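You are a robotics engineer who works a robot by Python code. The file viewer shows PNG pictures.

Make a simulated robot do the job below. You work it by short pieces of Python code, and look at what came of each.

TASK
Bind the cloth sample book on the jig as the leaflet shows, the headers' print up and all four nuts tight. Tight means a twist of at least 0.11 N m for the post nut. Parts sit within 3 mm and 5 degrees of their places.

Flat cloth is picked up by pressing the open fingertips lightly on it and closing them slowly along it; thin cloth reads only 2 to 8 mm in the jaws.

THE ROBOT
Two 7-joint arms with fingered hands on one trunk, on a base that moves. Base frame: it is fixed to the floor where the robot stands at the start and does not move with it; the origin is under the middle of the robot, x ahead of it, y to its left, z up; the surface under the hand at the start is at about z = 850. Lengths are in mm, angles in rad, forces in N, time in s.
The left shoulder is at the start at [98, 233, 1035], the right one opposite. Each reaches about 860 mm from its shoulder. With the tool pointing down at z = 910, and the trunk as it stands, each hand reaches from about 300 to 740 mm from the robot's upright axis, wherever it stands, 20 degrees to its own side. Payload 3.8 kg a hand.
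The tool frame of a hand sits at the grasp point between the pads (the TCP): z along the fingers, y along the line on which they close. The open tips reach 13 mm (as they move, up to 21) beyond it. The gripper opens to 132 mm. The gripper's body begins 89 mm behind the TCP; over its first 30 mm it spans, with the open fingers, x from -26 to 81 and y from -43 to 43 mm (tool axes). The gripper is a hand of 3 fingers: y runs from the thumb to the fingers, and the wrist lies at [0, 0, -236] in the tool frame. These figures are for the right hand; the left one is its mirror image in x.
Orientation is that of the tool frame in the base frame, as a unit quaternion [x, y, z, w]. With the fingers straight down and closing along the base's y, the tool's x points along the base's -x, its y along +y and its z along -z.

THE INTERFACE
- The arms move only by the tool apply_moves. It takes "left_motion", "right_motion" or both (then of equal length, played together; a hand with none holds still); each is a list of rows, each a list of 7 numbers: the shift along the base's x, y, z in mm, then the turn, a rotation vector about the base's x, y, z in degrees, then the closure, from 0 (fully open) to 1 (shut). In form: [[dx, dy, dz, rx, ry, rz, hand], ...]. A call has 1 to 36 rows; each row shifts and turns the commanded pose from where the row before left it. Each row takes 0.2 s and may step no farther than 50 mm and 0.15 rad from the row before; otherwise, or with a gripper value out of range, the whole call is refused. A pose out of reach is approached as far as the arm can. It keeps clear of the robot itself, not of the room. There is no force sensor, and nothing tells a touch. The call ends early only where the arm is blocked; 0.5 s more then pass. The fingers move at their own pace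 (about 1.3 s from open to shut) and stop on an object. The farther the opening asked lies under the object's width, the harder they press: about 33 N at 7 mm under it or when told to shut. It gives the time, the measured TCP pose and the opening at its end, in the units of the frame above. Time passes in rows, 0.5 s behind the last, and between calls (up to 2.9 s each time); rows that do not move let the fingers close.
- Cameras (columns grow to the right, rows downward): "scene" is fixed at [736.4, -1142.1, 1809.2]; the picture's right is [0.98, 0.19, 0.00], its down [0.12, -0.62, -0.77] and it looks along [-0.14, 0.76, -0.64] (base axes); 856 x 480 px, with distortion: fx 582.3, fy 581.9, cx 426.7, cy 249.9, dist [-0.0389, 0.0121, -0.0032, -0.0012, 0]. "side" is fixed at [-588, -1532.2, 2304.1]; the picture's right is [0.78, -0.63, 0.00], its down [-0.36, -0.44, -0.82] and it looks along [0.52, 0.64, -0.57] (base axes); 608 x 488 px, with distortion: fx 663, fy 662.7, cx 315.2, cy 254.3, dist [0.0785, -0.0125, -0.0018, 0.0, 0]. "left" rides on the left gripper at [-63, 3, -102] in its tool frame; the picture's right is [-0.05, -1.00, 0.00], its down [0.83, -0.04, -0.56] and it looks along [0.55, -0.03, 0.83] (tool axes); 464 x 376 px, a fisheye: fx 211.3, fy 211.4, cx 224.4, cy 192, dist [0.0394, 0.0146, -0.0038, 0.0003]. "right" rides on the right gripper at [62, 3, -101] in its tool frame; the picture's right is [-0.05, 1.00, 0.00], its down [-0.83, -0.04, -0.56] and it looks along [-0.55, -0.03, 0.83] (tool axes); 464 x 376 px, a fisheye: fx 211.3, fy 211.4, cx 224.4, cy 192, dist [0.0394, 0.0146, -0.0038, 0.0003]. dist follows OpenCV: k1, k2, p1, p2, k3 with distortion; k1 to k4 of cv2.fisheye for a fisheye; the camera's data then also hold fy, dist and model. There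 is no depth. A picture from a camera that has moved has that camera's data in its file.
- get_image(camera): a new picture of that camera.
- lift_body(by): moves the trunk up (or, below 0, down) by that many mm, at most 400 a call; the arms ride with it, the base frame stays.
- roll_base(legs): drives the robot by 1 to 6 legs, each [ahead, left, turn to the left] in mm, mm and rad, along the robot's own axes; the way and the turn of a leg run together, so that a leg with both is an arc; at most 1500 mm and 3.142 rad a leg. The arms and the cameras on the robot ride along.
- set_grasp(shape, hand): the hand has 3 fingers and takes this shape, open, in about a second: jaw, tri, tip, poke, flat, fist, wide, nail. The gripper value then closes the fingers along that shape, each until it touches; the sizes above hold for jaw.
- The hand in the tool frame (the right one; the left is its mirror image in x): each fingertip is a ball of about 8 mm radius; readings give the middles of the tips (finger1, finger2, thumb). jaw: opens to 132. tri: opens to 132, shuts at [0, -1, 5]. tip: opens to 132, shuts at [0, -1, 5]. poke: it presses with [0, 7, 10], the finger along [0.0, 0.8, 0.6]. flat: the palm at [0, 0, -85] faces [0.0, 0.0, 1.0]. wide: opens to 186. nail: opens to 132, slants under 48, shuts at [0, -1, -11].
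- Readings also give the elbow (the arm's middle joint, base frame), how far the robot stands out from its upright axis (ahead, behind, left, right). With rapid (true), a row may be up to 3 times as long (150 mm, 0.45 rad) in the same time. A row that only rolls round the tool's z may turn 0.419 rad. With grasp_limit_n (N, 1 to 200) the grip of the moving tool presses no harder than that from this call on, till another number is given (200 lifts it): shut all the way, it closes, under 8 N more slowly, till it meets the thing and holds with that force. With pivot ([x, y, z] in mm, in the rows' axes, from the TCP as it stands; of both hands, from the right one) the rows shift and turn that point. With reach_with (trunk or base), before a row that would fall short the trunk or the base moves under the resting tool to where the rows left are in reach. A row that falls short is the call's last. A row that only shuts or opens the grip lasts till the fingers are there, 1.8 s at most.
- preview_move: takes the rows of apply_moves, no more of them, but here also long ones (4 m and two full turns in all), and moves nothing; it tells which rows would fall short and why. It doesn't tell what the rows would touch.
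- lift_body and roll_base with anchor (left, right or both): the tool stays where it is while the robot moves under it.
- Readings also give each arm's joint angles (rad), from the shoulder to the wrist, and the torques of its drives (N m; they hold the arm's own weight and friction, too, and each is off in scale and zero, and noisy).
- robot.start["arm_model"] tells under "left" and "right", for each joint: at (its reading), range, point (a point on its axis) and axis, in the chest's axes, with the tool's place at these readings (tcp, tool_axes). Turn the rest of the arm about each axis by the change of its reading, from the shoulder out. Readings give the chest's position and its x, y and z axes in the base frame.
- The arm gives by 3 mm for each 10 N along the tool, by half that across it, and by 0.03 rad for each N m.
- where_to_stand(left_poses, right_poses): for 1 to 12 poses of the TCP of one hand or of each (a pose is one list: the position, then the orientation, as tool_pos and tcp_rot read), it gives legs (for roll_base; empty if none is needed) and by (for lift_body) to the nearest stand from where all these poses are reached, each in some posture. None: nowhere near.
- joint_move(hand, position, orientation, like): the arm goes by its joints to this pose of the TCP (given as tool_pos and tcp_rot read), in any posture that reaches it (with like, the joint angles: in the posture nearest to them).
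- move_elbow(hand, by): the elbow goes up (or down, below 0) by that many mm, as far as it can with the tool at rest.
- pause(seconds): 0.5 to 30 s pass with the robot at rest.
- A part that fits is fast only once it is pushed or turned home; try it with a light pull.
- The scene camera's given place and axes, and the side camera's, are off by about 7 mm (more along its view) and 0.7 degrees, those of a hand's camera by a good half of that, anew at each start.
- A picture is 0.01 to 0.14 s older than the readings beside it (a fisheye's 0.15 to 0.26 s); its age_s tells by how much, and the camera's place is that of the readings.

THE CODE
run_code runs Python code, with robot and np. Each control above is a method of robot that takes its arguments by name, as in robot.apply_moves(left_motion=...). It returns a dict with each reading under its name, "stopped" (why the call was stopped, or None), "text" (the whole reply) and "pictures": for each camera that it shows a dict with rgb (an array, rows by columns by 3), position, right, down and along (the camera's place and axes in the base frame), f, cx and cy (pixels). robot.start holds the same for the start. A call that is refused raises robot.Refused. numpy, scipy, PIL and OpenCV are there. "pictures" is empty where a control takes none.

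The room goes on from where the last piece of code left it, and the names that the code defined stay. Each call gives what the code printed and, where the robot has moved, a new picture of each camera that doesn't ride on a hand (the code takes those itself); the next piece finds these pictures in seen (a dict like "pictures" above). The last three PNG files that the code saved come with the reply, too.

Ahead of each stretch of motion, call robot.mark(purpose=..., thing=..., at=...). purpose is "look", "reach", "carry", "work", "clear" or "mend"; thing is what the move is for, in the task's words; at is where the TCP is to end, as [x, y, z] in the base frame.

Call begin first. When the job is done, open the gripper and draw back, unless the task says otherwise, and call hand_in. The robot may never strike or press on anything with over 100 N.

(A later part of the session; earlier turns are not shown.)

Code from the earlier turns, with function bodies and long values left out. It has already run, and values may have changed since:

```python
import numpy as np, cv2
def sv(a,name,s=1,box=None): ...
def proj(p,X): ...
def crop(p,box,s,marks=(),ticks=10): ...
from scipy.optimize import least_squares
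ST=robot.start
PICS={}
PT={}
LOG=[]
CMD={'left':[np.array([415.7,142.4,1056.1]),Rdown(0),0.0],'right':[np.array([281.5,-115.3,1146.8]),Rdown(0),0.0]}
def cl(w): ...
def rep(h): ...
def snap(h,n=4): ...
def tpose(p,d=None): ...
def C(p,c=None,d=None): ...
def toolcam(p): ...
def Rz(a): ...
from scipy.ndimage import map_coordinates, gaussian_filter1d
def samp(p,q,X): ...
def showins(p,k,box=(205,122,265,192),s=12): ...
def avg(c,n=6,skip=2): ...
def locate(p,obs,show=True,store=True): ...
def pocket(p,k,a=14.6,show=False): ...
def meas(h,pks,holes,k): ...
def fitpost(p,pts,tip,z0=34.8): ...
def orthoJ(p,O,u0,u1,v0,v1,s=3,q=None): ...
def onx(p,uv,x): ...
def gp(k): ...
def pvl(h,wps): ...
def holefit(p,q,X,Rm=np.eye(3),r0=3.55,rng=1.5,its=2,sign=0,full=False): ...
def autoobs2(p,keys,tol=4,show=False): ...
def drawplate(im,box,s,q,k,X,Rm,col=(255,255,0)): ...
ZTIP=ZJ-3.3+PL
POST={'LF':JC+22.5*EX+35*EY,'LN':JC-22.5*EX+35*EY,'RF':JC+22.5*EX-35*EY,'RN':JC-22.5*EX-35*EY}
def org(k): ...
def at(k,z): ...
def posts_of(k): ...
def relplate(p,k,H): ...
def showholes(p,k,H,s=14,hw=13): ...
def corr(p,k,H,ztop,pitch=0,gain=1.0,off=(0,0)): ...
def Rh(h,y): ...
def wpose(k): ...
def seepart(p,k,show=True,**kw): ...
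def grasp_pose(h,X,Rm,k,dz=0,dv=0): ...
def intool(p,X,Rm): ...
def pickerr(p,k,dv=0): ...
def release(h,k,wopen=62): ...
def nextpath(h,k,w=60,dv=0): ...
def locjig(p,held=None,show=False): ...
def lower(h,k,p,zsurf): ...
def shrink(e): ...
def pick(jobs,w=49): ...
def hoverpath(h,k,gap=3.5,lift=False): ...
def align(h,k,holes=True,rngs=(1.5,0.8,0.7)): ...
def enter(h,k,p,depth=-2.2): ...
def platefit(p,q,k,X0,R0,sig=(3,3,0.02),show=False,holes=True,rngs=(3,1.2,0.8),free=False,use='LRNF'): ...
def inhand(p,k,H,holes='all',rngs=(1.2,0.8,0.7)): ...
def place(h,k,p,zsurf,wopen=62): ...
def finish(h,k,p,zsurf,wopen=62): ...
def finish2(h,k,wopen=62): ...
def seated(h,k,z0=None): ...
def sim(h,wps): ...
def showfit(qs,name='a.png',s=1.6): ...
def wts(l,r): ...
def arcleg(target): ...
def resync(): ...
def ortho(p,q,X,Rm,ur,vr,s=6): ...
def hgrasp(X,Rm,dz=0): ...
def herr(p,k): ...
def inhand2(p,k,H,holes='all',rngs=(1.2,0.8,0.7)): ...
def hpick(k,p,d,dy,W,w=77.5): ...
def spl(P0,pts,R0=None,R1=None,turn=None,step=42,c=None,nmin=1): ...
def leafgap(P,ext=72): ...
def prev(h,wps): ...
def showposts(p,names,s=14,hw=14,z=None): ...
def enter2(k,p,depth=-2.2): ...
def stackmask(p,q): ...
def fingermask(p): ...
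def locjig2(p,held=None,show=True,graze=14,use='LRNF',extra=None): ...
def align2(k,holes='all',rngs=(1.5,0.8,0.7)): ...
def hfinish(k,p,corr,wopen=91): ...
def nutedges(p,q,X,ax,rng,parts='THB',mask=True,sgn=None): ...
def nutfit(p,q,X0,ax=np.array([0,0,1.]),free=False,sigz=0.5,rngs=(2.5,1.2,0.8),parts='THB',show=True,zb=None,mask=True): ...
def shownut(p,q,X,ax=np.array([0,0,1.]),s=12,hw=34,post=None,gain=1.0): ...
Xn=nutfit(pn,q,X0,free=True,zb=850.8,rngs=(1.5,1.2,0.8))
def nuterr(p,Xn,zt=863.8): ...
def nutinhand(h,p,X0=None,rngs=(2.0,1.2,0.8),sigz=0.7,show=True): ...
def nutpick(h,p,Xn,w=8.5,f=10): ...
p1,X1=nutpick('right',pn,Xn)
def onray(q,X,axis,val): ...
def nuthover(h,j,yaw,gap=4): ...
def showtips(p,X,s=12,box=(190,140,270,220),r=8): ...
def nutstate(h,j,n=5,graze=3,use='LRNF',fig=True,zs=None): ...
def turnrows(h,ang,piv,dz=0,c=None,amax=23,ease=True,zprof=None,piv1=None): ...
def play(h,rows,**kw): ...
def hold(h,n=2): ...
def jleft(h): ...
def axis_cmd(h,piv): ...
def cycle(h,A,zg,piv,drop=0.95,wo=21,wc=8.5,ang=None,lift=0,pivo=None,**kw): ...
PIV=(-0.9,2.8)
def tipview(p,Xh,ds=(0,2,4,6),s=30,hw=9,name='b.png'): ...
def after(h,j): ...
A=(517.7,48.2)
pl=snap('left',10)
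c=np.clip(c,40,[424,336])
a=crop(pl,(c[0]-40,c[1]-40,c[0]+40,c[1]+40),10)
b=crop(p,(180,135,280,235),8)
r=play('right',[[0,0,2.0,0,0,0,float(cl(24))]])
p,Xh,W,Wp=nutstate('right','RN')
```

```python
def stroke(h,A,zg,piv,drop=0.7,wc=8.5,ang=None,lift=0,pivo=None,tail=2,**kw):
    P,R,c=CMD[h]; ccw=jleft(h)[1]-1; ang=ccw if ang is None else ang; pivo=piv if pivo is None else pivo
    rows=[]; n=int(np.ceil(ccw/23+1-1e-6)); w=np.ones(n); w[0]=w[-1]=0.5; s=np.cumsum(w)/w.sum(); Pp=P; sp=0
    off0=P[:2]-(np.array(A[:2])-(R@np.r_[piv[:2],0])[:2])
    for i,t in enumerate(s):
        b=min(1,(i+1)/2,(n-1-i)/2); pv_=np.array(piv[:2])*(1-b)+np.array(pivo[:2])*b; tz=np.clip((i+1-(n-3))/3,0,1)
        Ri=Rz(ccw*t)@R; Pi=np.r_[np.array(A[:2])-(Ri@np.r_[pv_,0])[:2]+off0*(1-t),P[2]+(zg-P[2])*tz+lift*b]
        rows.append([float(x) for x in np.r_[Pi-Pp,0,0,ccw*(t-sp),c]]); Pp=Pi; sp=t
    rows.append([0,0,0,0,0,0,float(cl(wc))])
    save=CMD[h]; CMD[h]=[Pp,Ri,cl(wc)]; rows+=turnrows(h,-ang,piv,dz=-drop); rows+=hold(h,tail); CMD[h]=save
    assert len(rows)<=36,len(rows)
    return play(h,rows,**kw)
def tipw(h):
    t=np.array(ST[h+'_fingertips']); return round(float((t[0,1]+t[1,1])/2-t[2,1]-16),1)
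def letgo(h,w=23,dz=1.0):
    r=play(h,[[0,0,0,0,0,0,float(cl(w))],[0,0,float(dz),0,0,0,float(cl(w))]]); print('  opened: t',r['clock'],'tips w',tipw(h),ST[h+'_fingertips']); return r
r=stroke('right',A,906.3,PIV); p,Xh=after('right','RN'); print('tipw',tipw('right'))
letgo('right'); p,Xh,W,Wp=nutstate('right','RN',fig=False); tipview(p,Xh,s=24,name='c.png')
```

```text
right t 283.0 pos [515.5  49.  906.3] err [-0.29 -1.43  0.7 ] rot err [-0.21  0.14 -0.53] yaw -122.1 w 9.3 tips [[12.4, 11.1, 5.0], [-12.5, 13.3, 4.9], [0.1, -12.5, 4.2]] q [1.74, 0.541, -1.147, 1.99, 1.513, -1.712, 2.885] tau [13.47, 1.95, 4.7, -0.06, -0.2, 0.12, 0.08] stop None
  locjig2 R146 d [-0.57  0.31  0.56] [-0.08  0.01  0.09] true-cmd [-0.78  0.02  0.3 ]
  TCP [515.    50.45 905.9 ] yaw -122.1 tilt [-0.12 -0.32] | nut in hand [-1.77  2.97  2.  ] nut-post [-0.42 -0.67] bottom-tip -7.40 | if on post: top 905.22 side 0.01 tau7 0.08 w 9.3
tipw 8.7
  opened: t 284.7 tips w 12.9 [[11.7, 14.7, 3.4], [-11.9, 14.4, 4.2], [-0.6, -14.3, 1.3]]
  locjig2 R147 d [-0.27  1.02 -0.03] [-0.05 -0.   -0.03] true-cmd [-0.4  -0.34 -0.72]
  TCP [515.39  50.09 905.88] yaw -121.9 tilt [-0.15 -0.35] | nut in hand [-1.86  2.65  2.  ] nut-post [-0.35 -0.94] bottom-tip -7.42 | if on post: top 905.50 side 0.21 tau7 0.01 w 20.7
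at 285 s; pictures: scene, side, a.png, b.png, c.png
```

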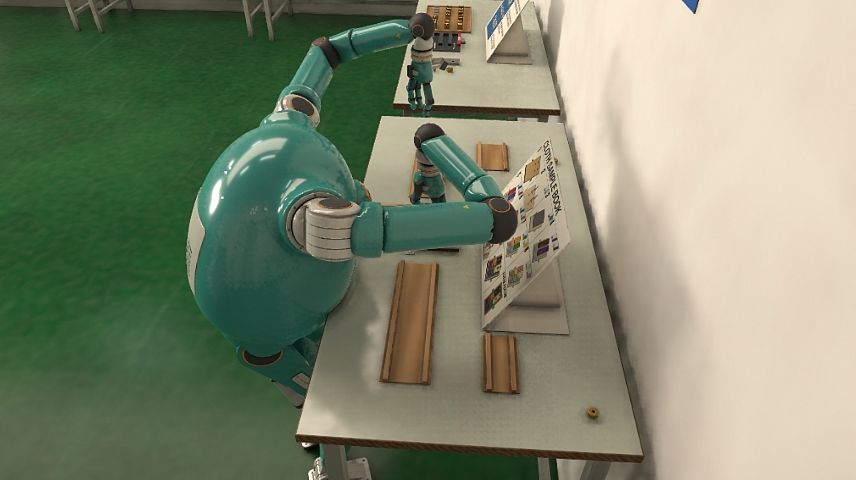

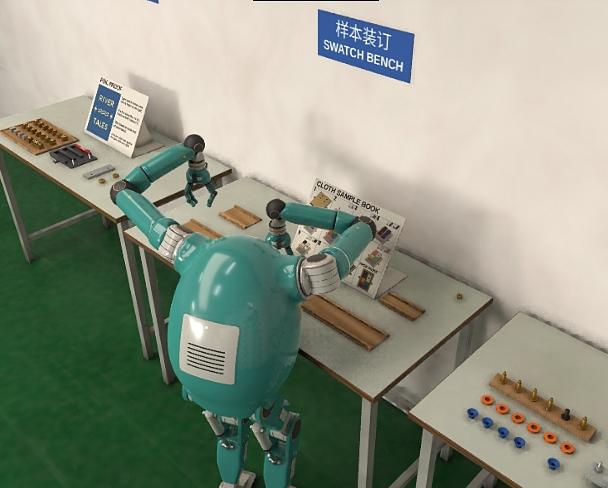

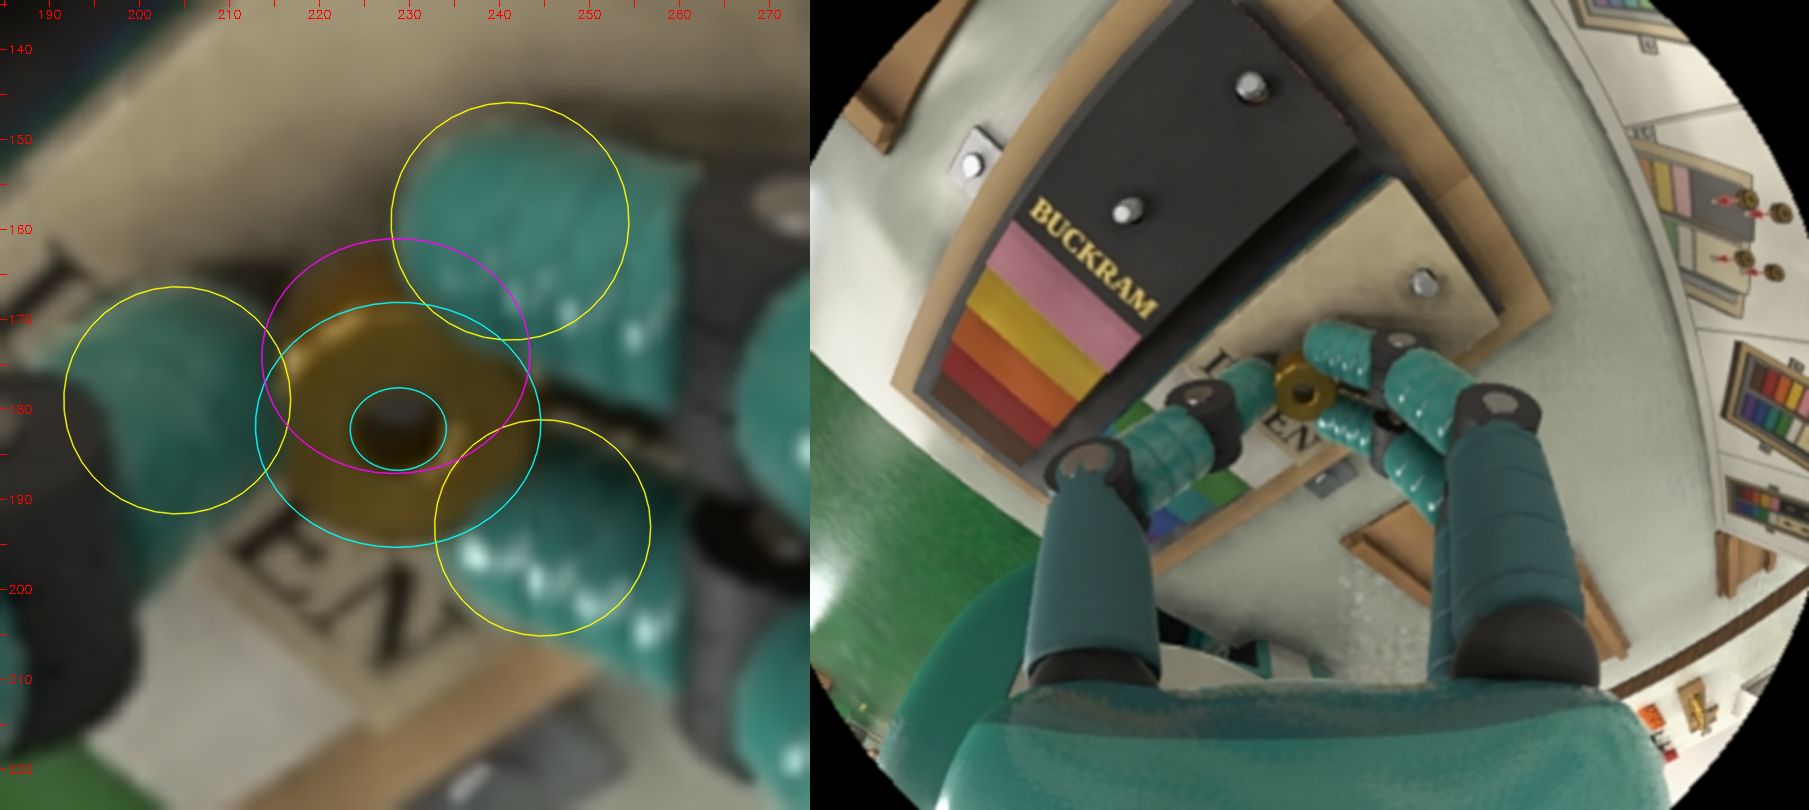

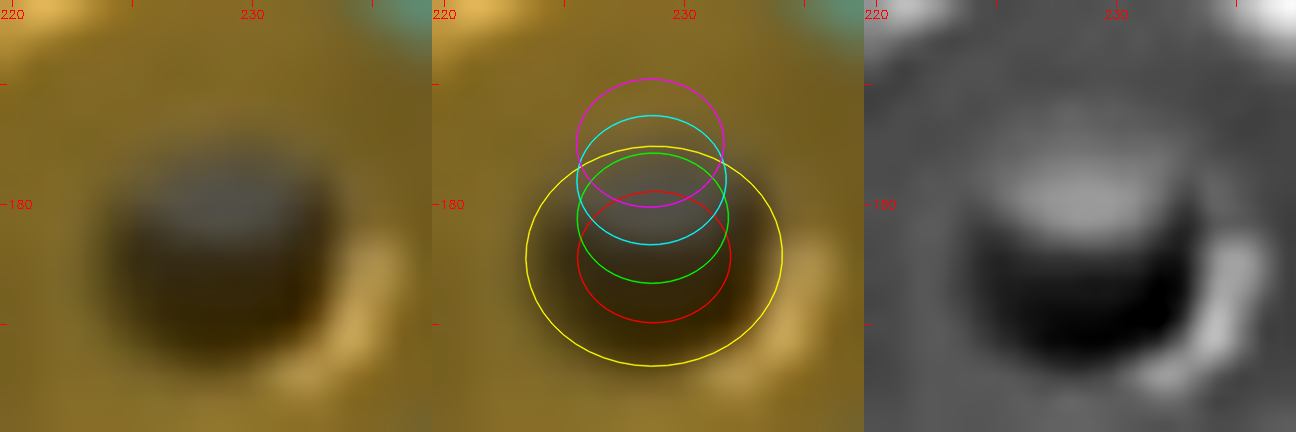

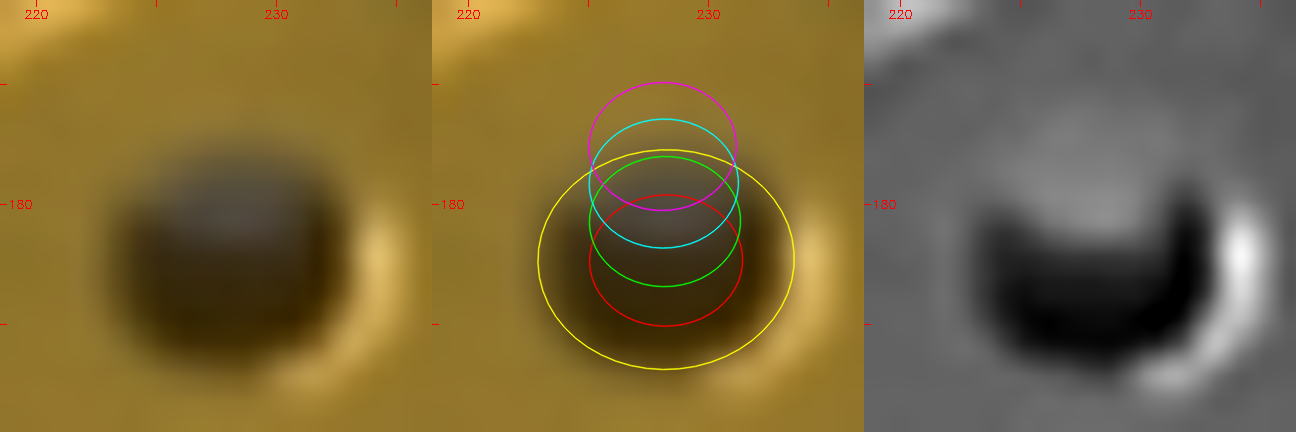

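```python
p=snap('right',12); pl=snap('left',12)
def gam(p,g=0.7): pp=dict(p); pp['rgb']=(255*(p['rgb']/255.)**g).astype(np.uint8); return pp
a=crop(gam(p),(180,135,280,235),8); b=crop(gam(PICS['R145']),(180,135,280,235),8)
c=crop(gam(pl),(380,198,420,238),20); d=crop(gam(PICS['L143']),(380,198,420,238),20)
sv(np.vstack([np.hstack([a,b]),np.hstack([c,d])]),'a.png')
sv(np.hstack([crop(gam(PICS['R127']),(160,140,210,200),14),crop(gam(PICS['R127']),(240,140,290,200),14)]),'b.png')
print(ST['text'])
```

```text
clock: 284.7
left_tool_pos: [424.3, 403.7, 1040.0]
left_tcp_rot: [-0.32, 0.947, -0.002, -0.002]
left_grip_width: 40.3
left_shape: jaw
left_fingertips: [[-11.1, 28.6, 5.1], [11.8, 27.5, 4.7], [0.0, -29.0, 3.8]]
left_joint angles: [1.391, 1.557, -0.614, 1.784, -1.372, 1.899, -0.801]
left_joint torques: [7.85, 10.15, 3.48, -1.24, -0.1, -0.02, 0.05]
left_elbow: [145.6, 409.3, 1175.4]
right_tool_pos: [515.5, 48.5, 906.2]
right_tcp_rot: [0.874, 0.486, -0.003, 0.001]
right_grip_width: 20.7
right_shape: jaw
right_fingertips: [[11.7, 14.7, 3.4], [-11.9, 14.4, 4.2], [-0.6, -14.3, 1.3]]
right_joint angles: [1.738, 0.543, -1.147, 1.993, 1.513, -1.712, 2.882]
right_joint torques: [13.89, 3.1, 5.94, 0.67, -0.06, -0.04, 0.01]
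right_elbow: [695.7, -183.0, 1105.1]
right joints allow a turn about the tool's z of: [0.175, -5.76]
trunk travel left (down, up): [-425.0, 56.0]
robot x, y, heading: [229.4, -150.3, 0.526]
stands out: [538.0, 280.0, 592.0, 328.0]
chest position: [245.3, -139.0, 1128.3]
chest axes: [[0.8134, 0.4711, -0.3412], [-0.5012, 0.8653, 0.0], [0.2952, 0.171, 0.94]]
at 285 s; pictures: a.png, b.png
```

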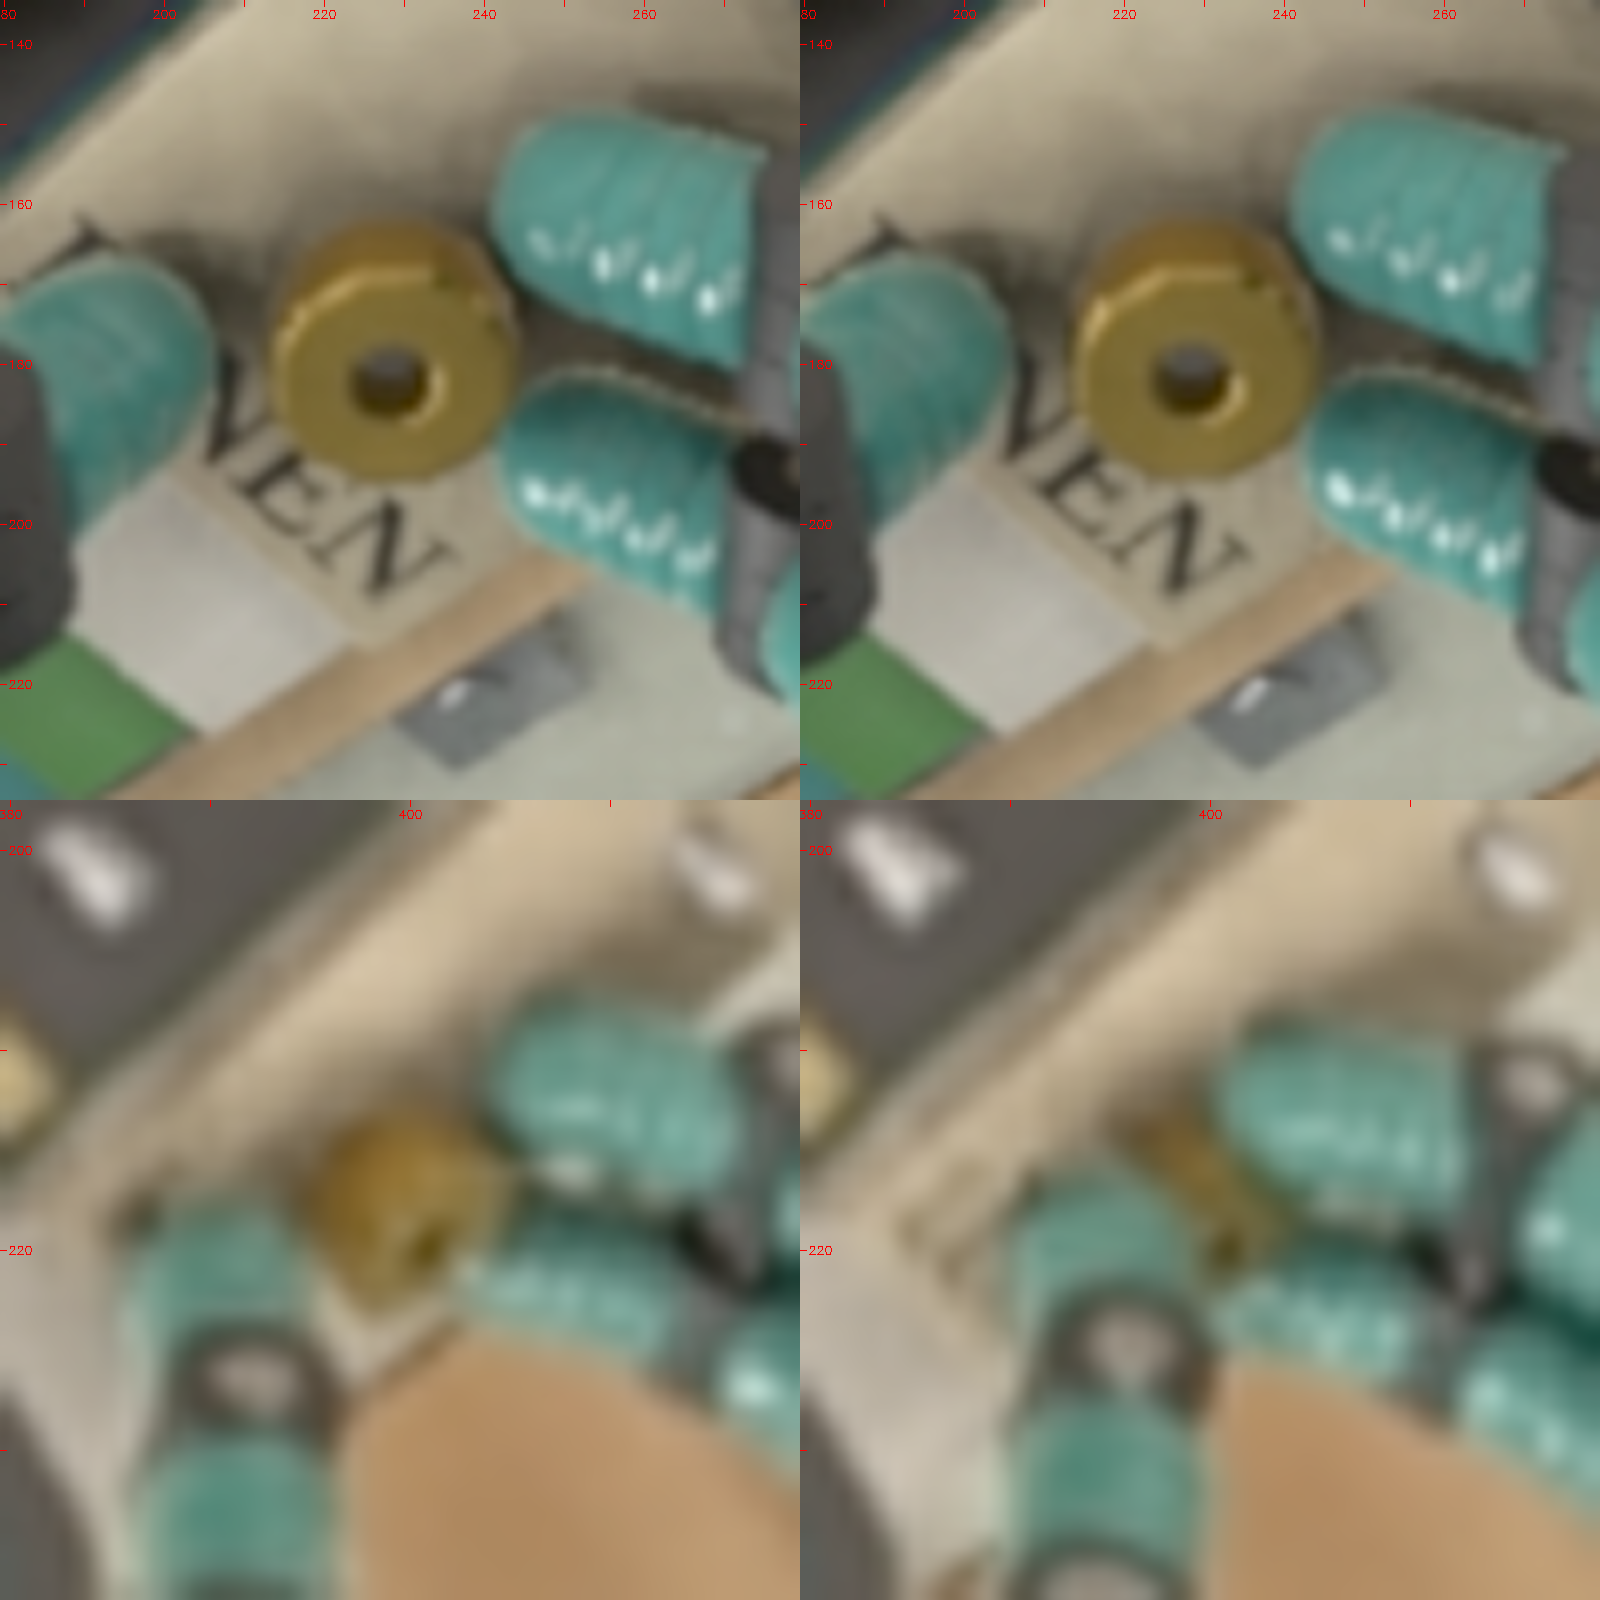

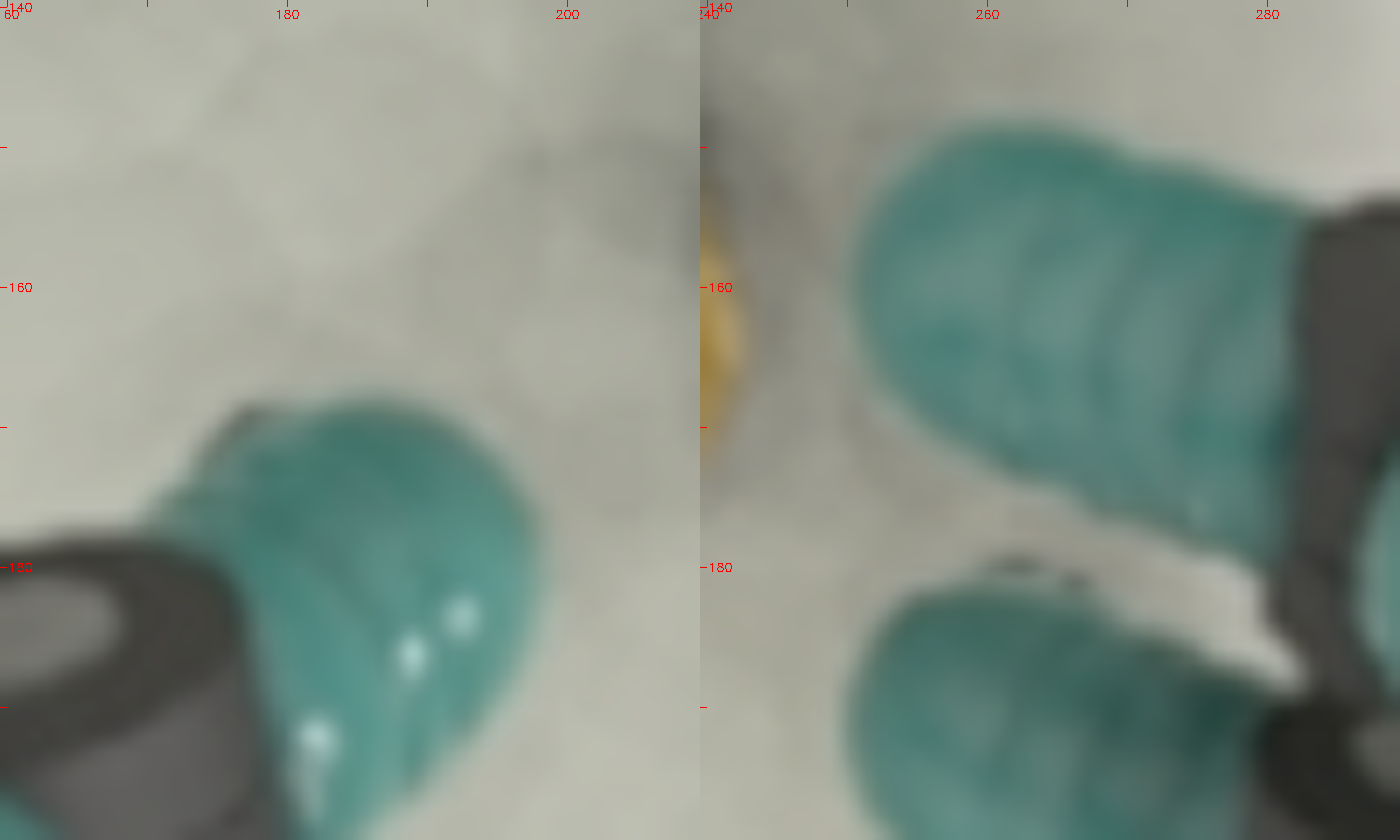

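```python
print([(k,np.round(v['tp']).tolist()) for k,v in list(PICS.items())[:45] if 'tp' in v])
print({k:np.round(v,1).tolist() for k,v in PT.items()})
```

```text
[('L0', [416.0, 142.0, 1056.0]), ('R0', [282.0, -115.0, 1147.0]), ('L1', [328.0, 260.0, 931.0]), ('L2', [328.0, 260.0, 931.0]), ('L3', [330.0, 260.0, 917.0]), ('R4', [628.0, -81.0, 1084.0]), ('R5', [631.0, -104.0, 936.0]), ('L6', [319.0, 264.0, 885.0]), ('L7', [319.0, 264.0, 885.0]), ('L8', [329.0, 257.0, 914.0]), ('L9', [503.0, 114.0, 906.0]), ('L10', [505.0, 112.0, 899.0]), ('L11', [505.0, 112.0, 899.0]), ('L12', [503.0, 112.0, 897.0]), ('L13', [503.0, 112.0, 897.0]), ('L14', [504.0, 114.0, 896.0]), ('L15', [503.0, 112.0, 894.0]), ('L16', [504.0, 112.0, 932.0]), ('L17', [532.0, 408.0, 926.0]), ('R18', [637.0, -109.0, 886.0]), ('L19', [533.0, 409.0, 886.0]), ('R20', [635.0, -106.0, 886.0]), ('L21', [533.0, 408.0, 885.0]), ('R22', [635.0, -106.0, 886.0]), ('L23', [544.0, 214.0, 923.0]), ('R24', [629.0, -106.0, 924.0]), ('L25', [546.0, 122.0, 903.0]), ('L26', [545.0, 122.0, 896.0]), ('R27', [568.0, 53.0, 903.0]), ('L28', [639.0, 464.0, 948.0]), ('R29', [567.0, 50.0, 899.0]), ('R30', [566.0, 51.0, 895.0]), ('R31', [559.0, -473.0, 925.0]), ('R32', [562.0, -475.0, 885.0]), ('R33', [560.0, -474.0, 887.0]), ('R34', [560.0, -474.0, 886.0]), ('R35', [527.0, -29.0, 923.0]), ('R36', [521.0, 46.0, 903.0]), ('R37', [520.0, 46.0, 896.0]), ('R38', [517.0, 26.0, 951.0]), ('L39', [639.0, 505.0, 882.0]), ('R40', [542.0, -324.0, 911.0]), ('L41', [638.0, 502.0, 866.0])]
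{'teal_n': [442.4, 559.6, 866.2], 'teal_f': [487.1, 565.2, 866.1], 'red_n': [463.0, 485.5, 866.1], 'red_f': [507.6, 491.2, 866.1], 'white_n': [439.8, 406.1, 866.1], 'white_f': [484.4, 411.9, 866.1], 'brown_n': [493.8, 333.6, 866.1], 'brown_f': [538.4, 339.5, 866.1], 'green_n': [469.9, 256.5, 866.0], 'green_f': [514.5, 262.2, 866.1], 'bd_a': [593.4, 574.7, 865.8], 'bd_b': [663.0, 583.7, 865.8], 'bd_c': [599.0, 530.0, 865.8], 'bd_d': [668.6, 539.0, 865.8], 'pk_LN': [508.3, 117.5, 864.1], 'pk_LF': [552.9, 123.0, 864.0], 'pk_RN': [517.0, 48.1, 864.1], 'pk_RF': [561.7, 53.6, 864.1], 'yellow_n': [514.5, -96.4, 866.1], 'yellow_f': [559.2, -90.5, 866.2], 'blue_n': [545.9, -169.0, 866.1], 'blue_f': [590.5, -163.4, 866.1], 'pink_n': [522.7, -248.6, 866.1], 'pink_f': [567.3, -242.9, 866.2], 'purple_n': [576.1, -318.7, 866.1], 'purple_f': [620.7, -313.0, 866.2], 'orange_n': [563.6, -396.9, 866.1], 'orange_f': [608.3, -391.2, 866.1], 'black_n': [721.2, -300.0, 865.7], 'black_f': [765.8, -293.7, 865.8], 'linen_n': [735.0, -381.0, 865.8], 'linen_f': [779.6, -375.4, 865.8], 'brown_NL': [353.9, 343.0, 866.1], 'brown_NR': [361.2, 288.1, 866.1], 'green_NL': [395.2, 275.1, 866.1], 'green_NR': [402.5, 219.7, 866.2], 'white_NL': [386.6, 426.6, 866.1], 'jig_NL': [340.8, 152.4, 864.0], 'jig_NR': [363.4, -27.2, 864.0], 'screwL': [456.9, 179.2, 858.1], 'A_base': [323.9, 265.3, 853.8], 'A_tip': [323.9, 265.3, 890.8], 'B_base': [537.6, 413.3, 853.8], 'C_base': [632.2, -102.2, 853.8], 'D_base': [556.8, -471.4, 853.7], 'jig_FR': [605.0, 4.1, 864.0], 'nut3': [840.9, 498.9, 859.9], 'nut4': [744.9, 356.6, 860.0], 'nut2': [933.6, -434.9, 859.9], 'nut1': [752.6, -508.1, 859.9], 'bd_NL': [578.5, 376.9, 865.8], 'bd_NR': [728.6, 395.2, 865.8], 'bd_FL': [551.4, 589.2, 865.8], 'bd_FR': [700.4, 608.8, 865.8]}
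at 285 s; pictures: none, as the robot has not moved
```

```python
ims=[]
for nm,X,hw in (('L3',[323.9,265.3,860],35),('R5',[632.2,-102.2,860],35),('L9',[553,123,864],35),('L16',[508.3,117.5,870],35)):
    pp=PICS[nm]; c=proj(C(pp),np.array(X,float))[0].round().astype(int); c=np.clip(c,hw,[464-hw,376-hw]); ims.append(crop(gam(pp,0.85),(c[0]-hw,c[1]-hw,c[0]+hw,c[1]+hw),10))
sv(np.vstack([np.hstack(ims[:2]),np.hstack(ims[2:])]),'a.png')
pp=PICS['R126']; sv(crop(pp,(0,40,110,180),8),'b.png')
pp=PICS['R121']; sv(crop(gam(pp,0.8),(0,75,40,125),20),'c.png')
```

```text
at 285 s; pictures: a.png, b.png, c.png
```

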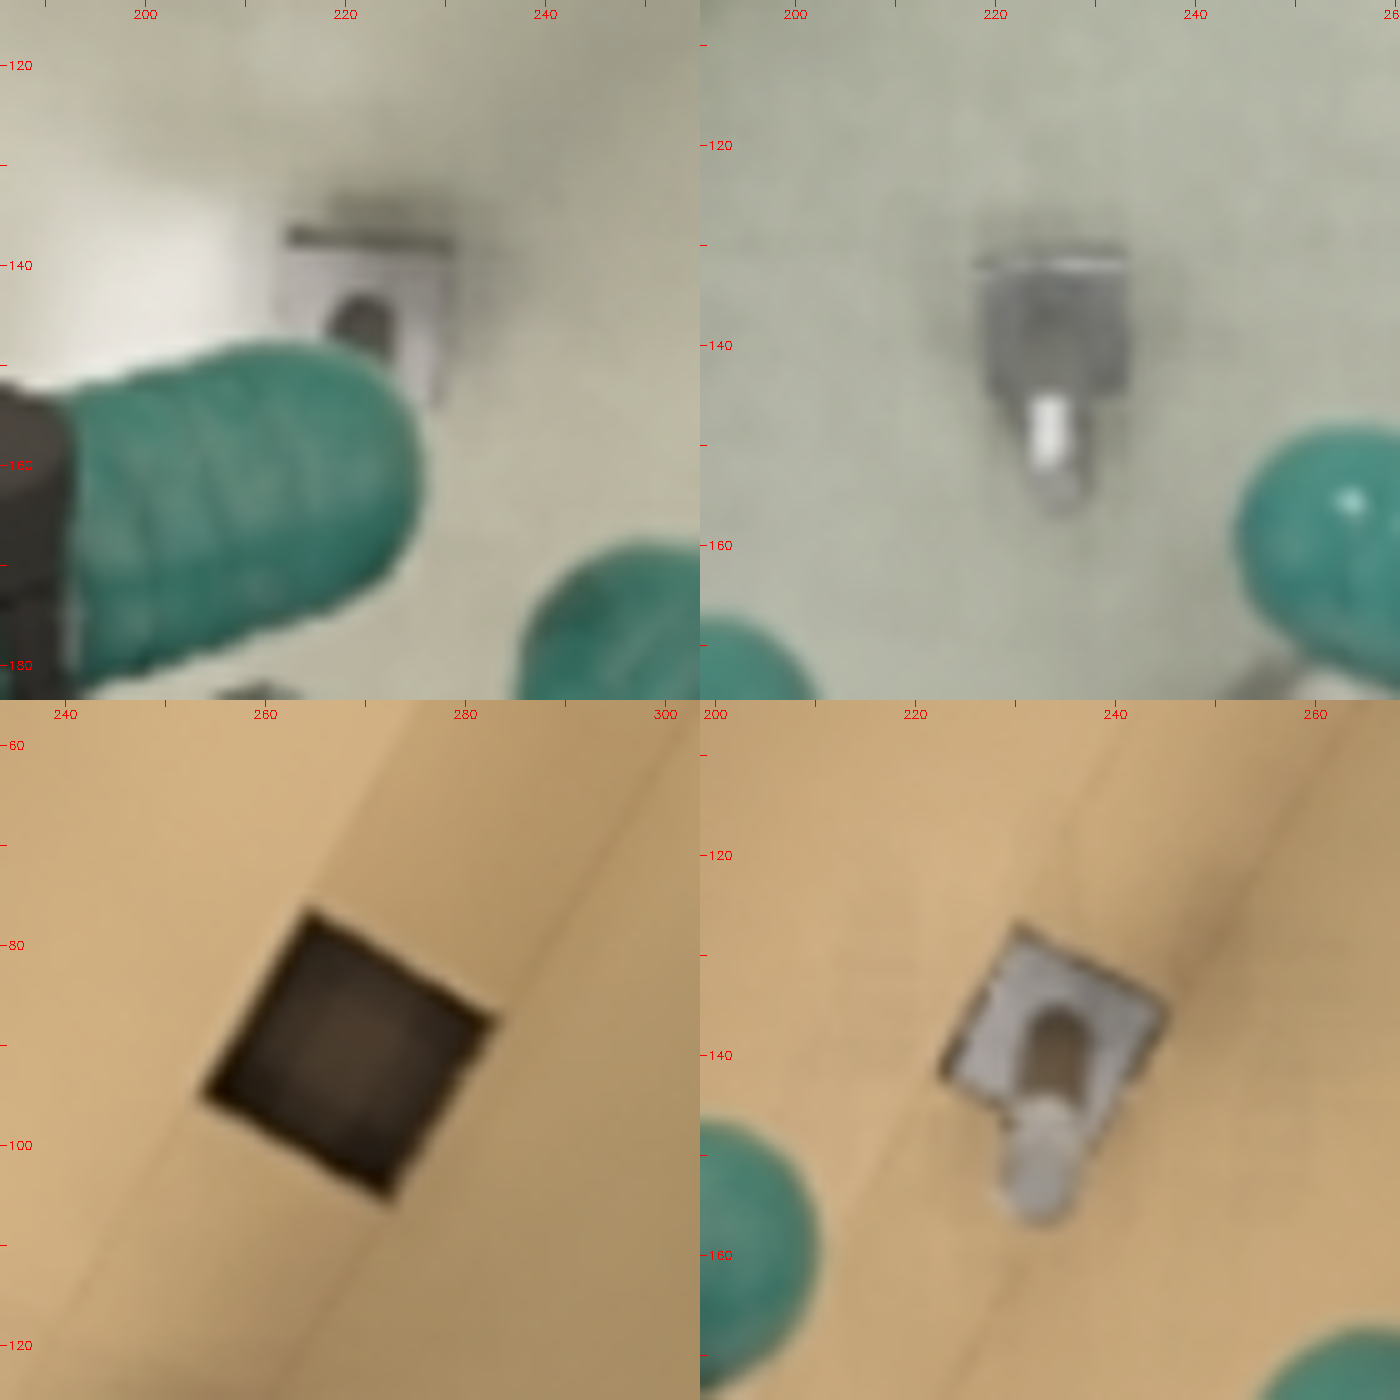

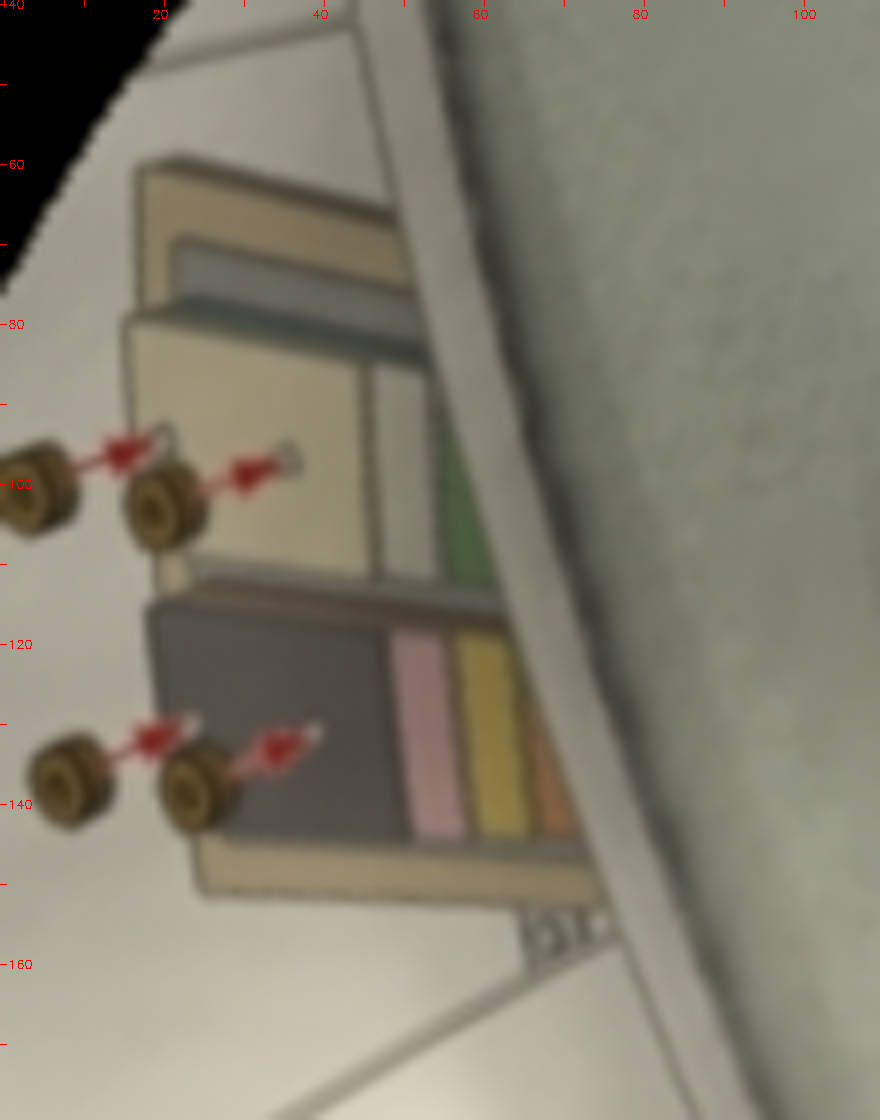

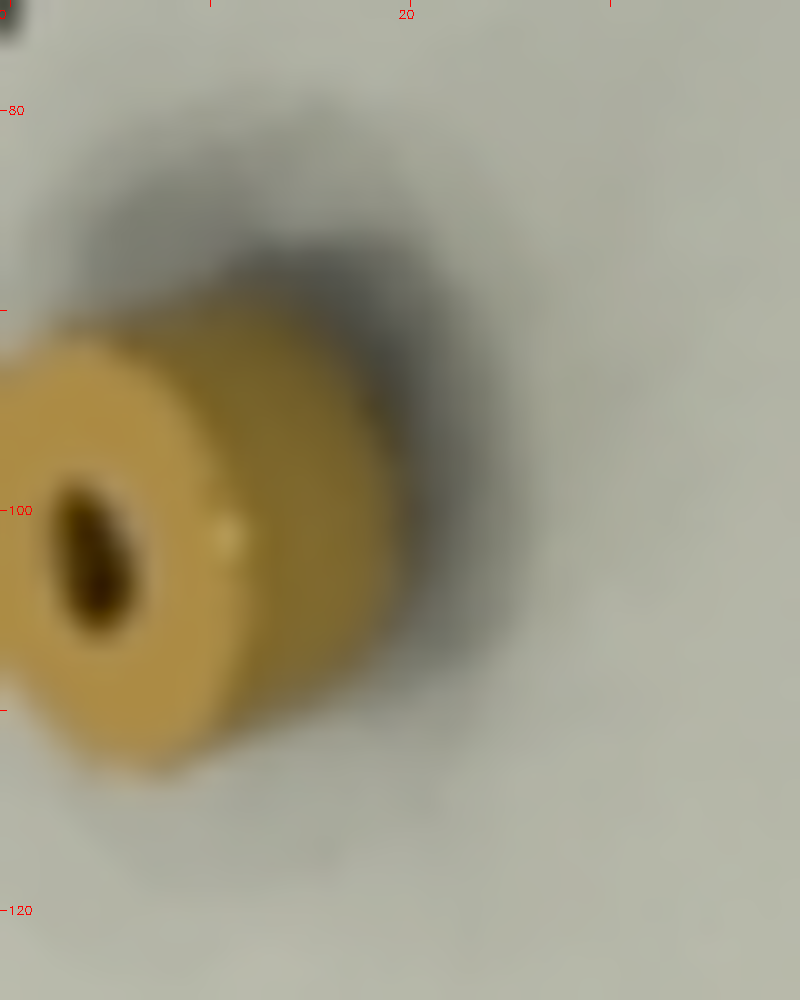

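```python
def shift(pa,pb,box,s=8,mask=None):
    ga=cv2.resize(cv2.cvtColor(pa['rgb'],cv2.COLOR_RGB2GRAY).astype(np.float32),None,fx=1,fy=1); gb=cv2.cvtColor(pb['rgb'],cv2.COLOR_RGB2GRAY).astype(np.float32)
    Y,X=np.mgrid[box[1]:box[3]:0.5,box[0]:box[2]:0.5]; a=map_coordinates(ga,[Y,X],order=3); m=np.ones_like(a,bool) if mask is None else mask(X,Y)
    def f(x): b=map_coordinates(gb,[Y+x[1],X+x[0]],order=3); return (a-(b*x[2]+x[3]))[m]
    so=least_squares(f,[0,0,1,0]); return so.x.round(3),np.std(so.fun).round(2)
pa,pb=PICS['R145'],p
print('nut',shift(pa,pb,(212,160,244,196),mask=lambda X,Y:(np.hypot((X-228)/1.15,Y-180)<14)))
print('hole',shift(pa,pb,(221,180,236,190)))
print('tip',shift(pa,pb,(225,178,232,184)))
print('letters',shift(pa,pb,(212,197,238,212)))
print('other posts',shift(pa,pb,(140,88,156,104)),shift(pa,pb,(278,124,292,138)))
print('header corner',shift(pa,pb,(300,135,325,165)))
locjig2(p,None,graze=3); print(tpose(pa)[0],tpose(p)[0])
d=(pb['rgb'].astype(float)-pa['rgb'])*4+128; pd=dict(rgb=np.clip(d,0,255).astype(np.uint8))
sv(np.hstack([crop(gam(pa,0.6),(208,158,250,200),14),crop(gam(pb,0.6),(208,158,250,200),14),crop(pd,(208,158,250,200),14)]),'a.png')
# stereo with the left camera
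ql=C(pl); e=proj(ql,np.array([np.r_[POST[j][:2],ZTIP] for j in('LN','LF','RF')]+[np.r_[POST['RN'][:2],z] for z in(901.8,905.3,908.8)])); print(e)
sv(crop(gam(pl),(375,180,425,230),20,marks=e),'b.png')
```

```text
nut (array([-0.01,  0.08,  0.98,  2.13]), np.float64(4.72))
hole (array([-0.02,  0.  ,  1.  ,  1.88]), np.float64(4.92))
tip (array([-0.  , -0.02,  1.03, -1.06]), np.float64(2.61))
letters (array([0.34, 0.  , 0.99, 1.38]), np.float64(3.39))
other posts (array([-0.75,  0.24,  1.03, -4.38]), np.float64(5.96)) (array([-0.07, -0.01,  0.83, 17.82]), np.float64(10.33))
header corner (array([ 0.52, -0.06,  0.99,  0.46]), np.float64(2.74))
jig d [ 0.24 -0.96  0.06] [0.05 0.   0.03] dims [-0.09  0.12  0.19  0.  ] n [114, 63, 43, 0] med res px [0.11, 0.04, 0.06, None]
  locjig2 R148 d [-0.26  1.01 -0.03] [-0.05 -0.   -0.03] true-cmd [-0.39 -0.35 -0.72]
[515.    50.27 906.3 ] [515.4   50.08 905.88]
[[385.71 202.88]
 [404.15 184.63]
 [416.11 202.37]
 [399.41 218.5 ]
 [400.4  219.69]
 [401.38 220.89]]
at 285 s; pictures: a.png, b.png
```

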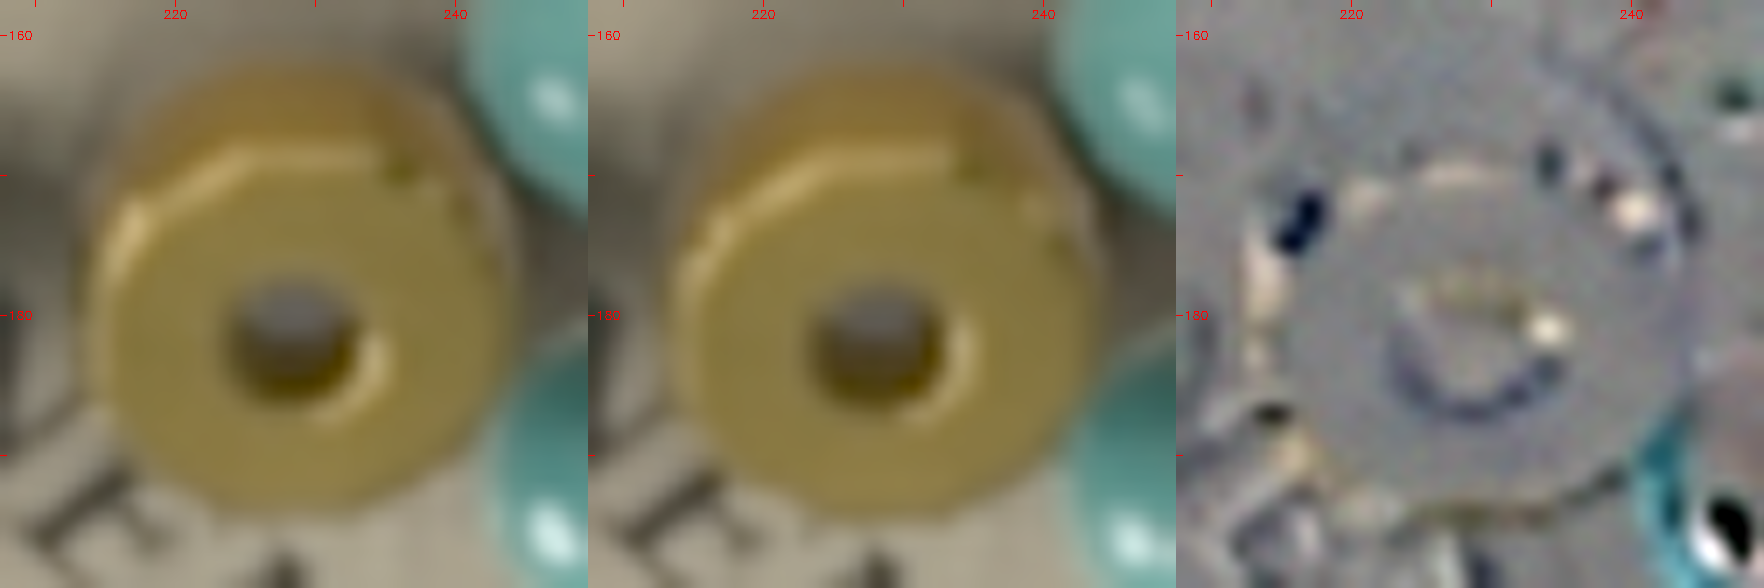

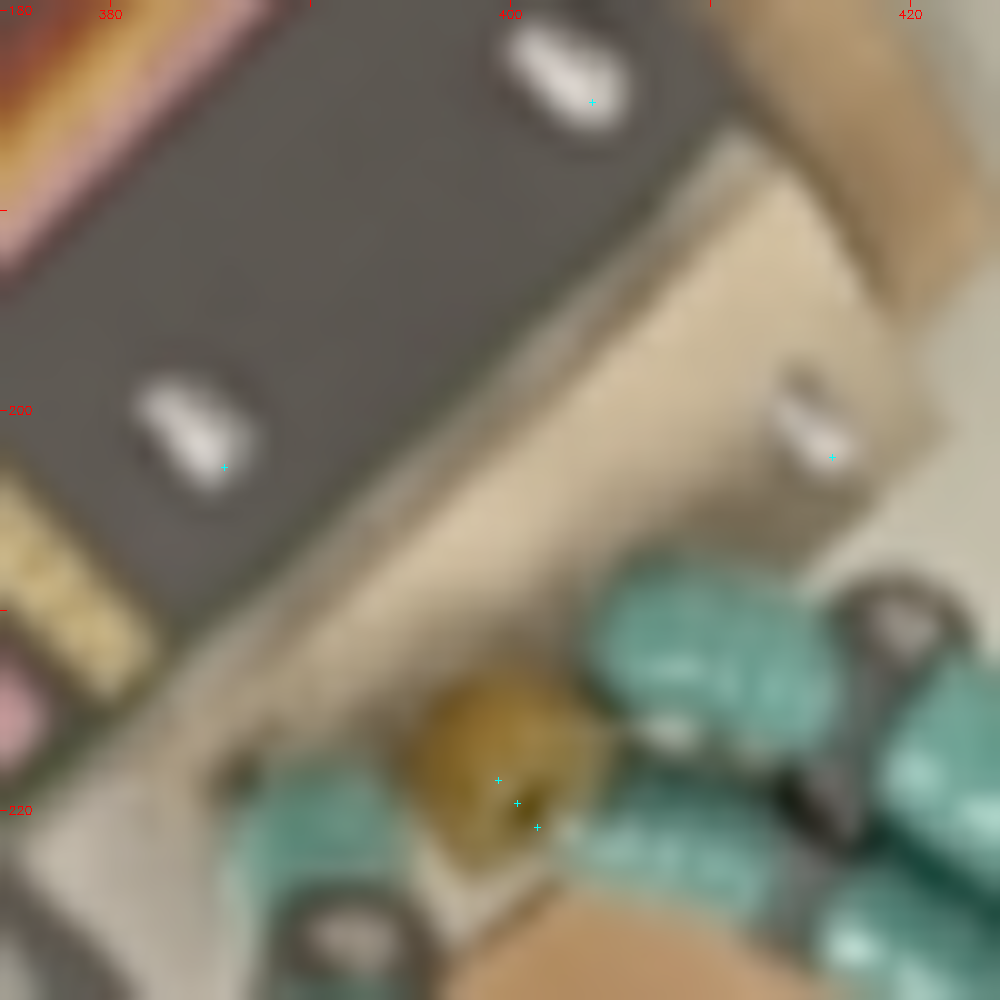

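```python
def rect(pp,X,R=13,s=16,g=0.6):
    U,V=np.meshgrid(np.arange(-R,R,1/s),np.arange(R,-R,-1/s)); Pw=X+np.stack([U,V,0*U],-1)
    uv=proj(C(pp),Pw.reshape(-1,3)).reshape(U.shape+(2,)).astype(np.float32)
    im=cv2.remap(gam(pp,g)['rgb'],uv[...,0],uv[...,1],cv2.INTER_CUBIC).astype(float); lo,hi=np.percentile(im,2),np.percentile(im,99.5)
    im=np.clip((im-lo)/(hi-lo)*255,0,255).astype(np.uint8).copy(); cv2.putText(im,pp['name'],(5,18),0,0.6,(255,0,0),1); return im
def nuttop(pp,z):
    Xh=nutfit(pp,toolcam(pp),[-1,2.5,2],ax=np.array([0,0,-1.]),sigz=0.05,mask=False,parts='H',rngs=(2.5,1.5,1.0),show=False); P,R=tpose(pp); return onray(C(pp),P+R@Xh,2,z)
ims=[rect(PICS['R127'],Xn),rect(p1,nuttop(p1,860.8))]+[rect(PICS[n],nuttop(PICS[n],z)) for n,z in(('R133',907.3),('R134',907.5),('R137',907.0),('R138',907.5),('R139',906.5),('R141',906),('R142',905.3),('R145',905.3),('R146',905.3),('R148',905.3))]
sv(np.vstack([np.hstack(ims[i:i+4]) for i in(0,4,8)]),'a.png')
```

```text
at 285 s; pictures: a.png
```

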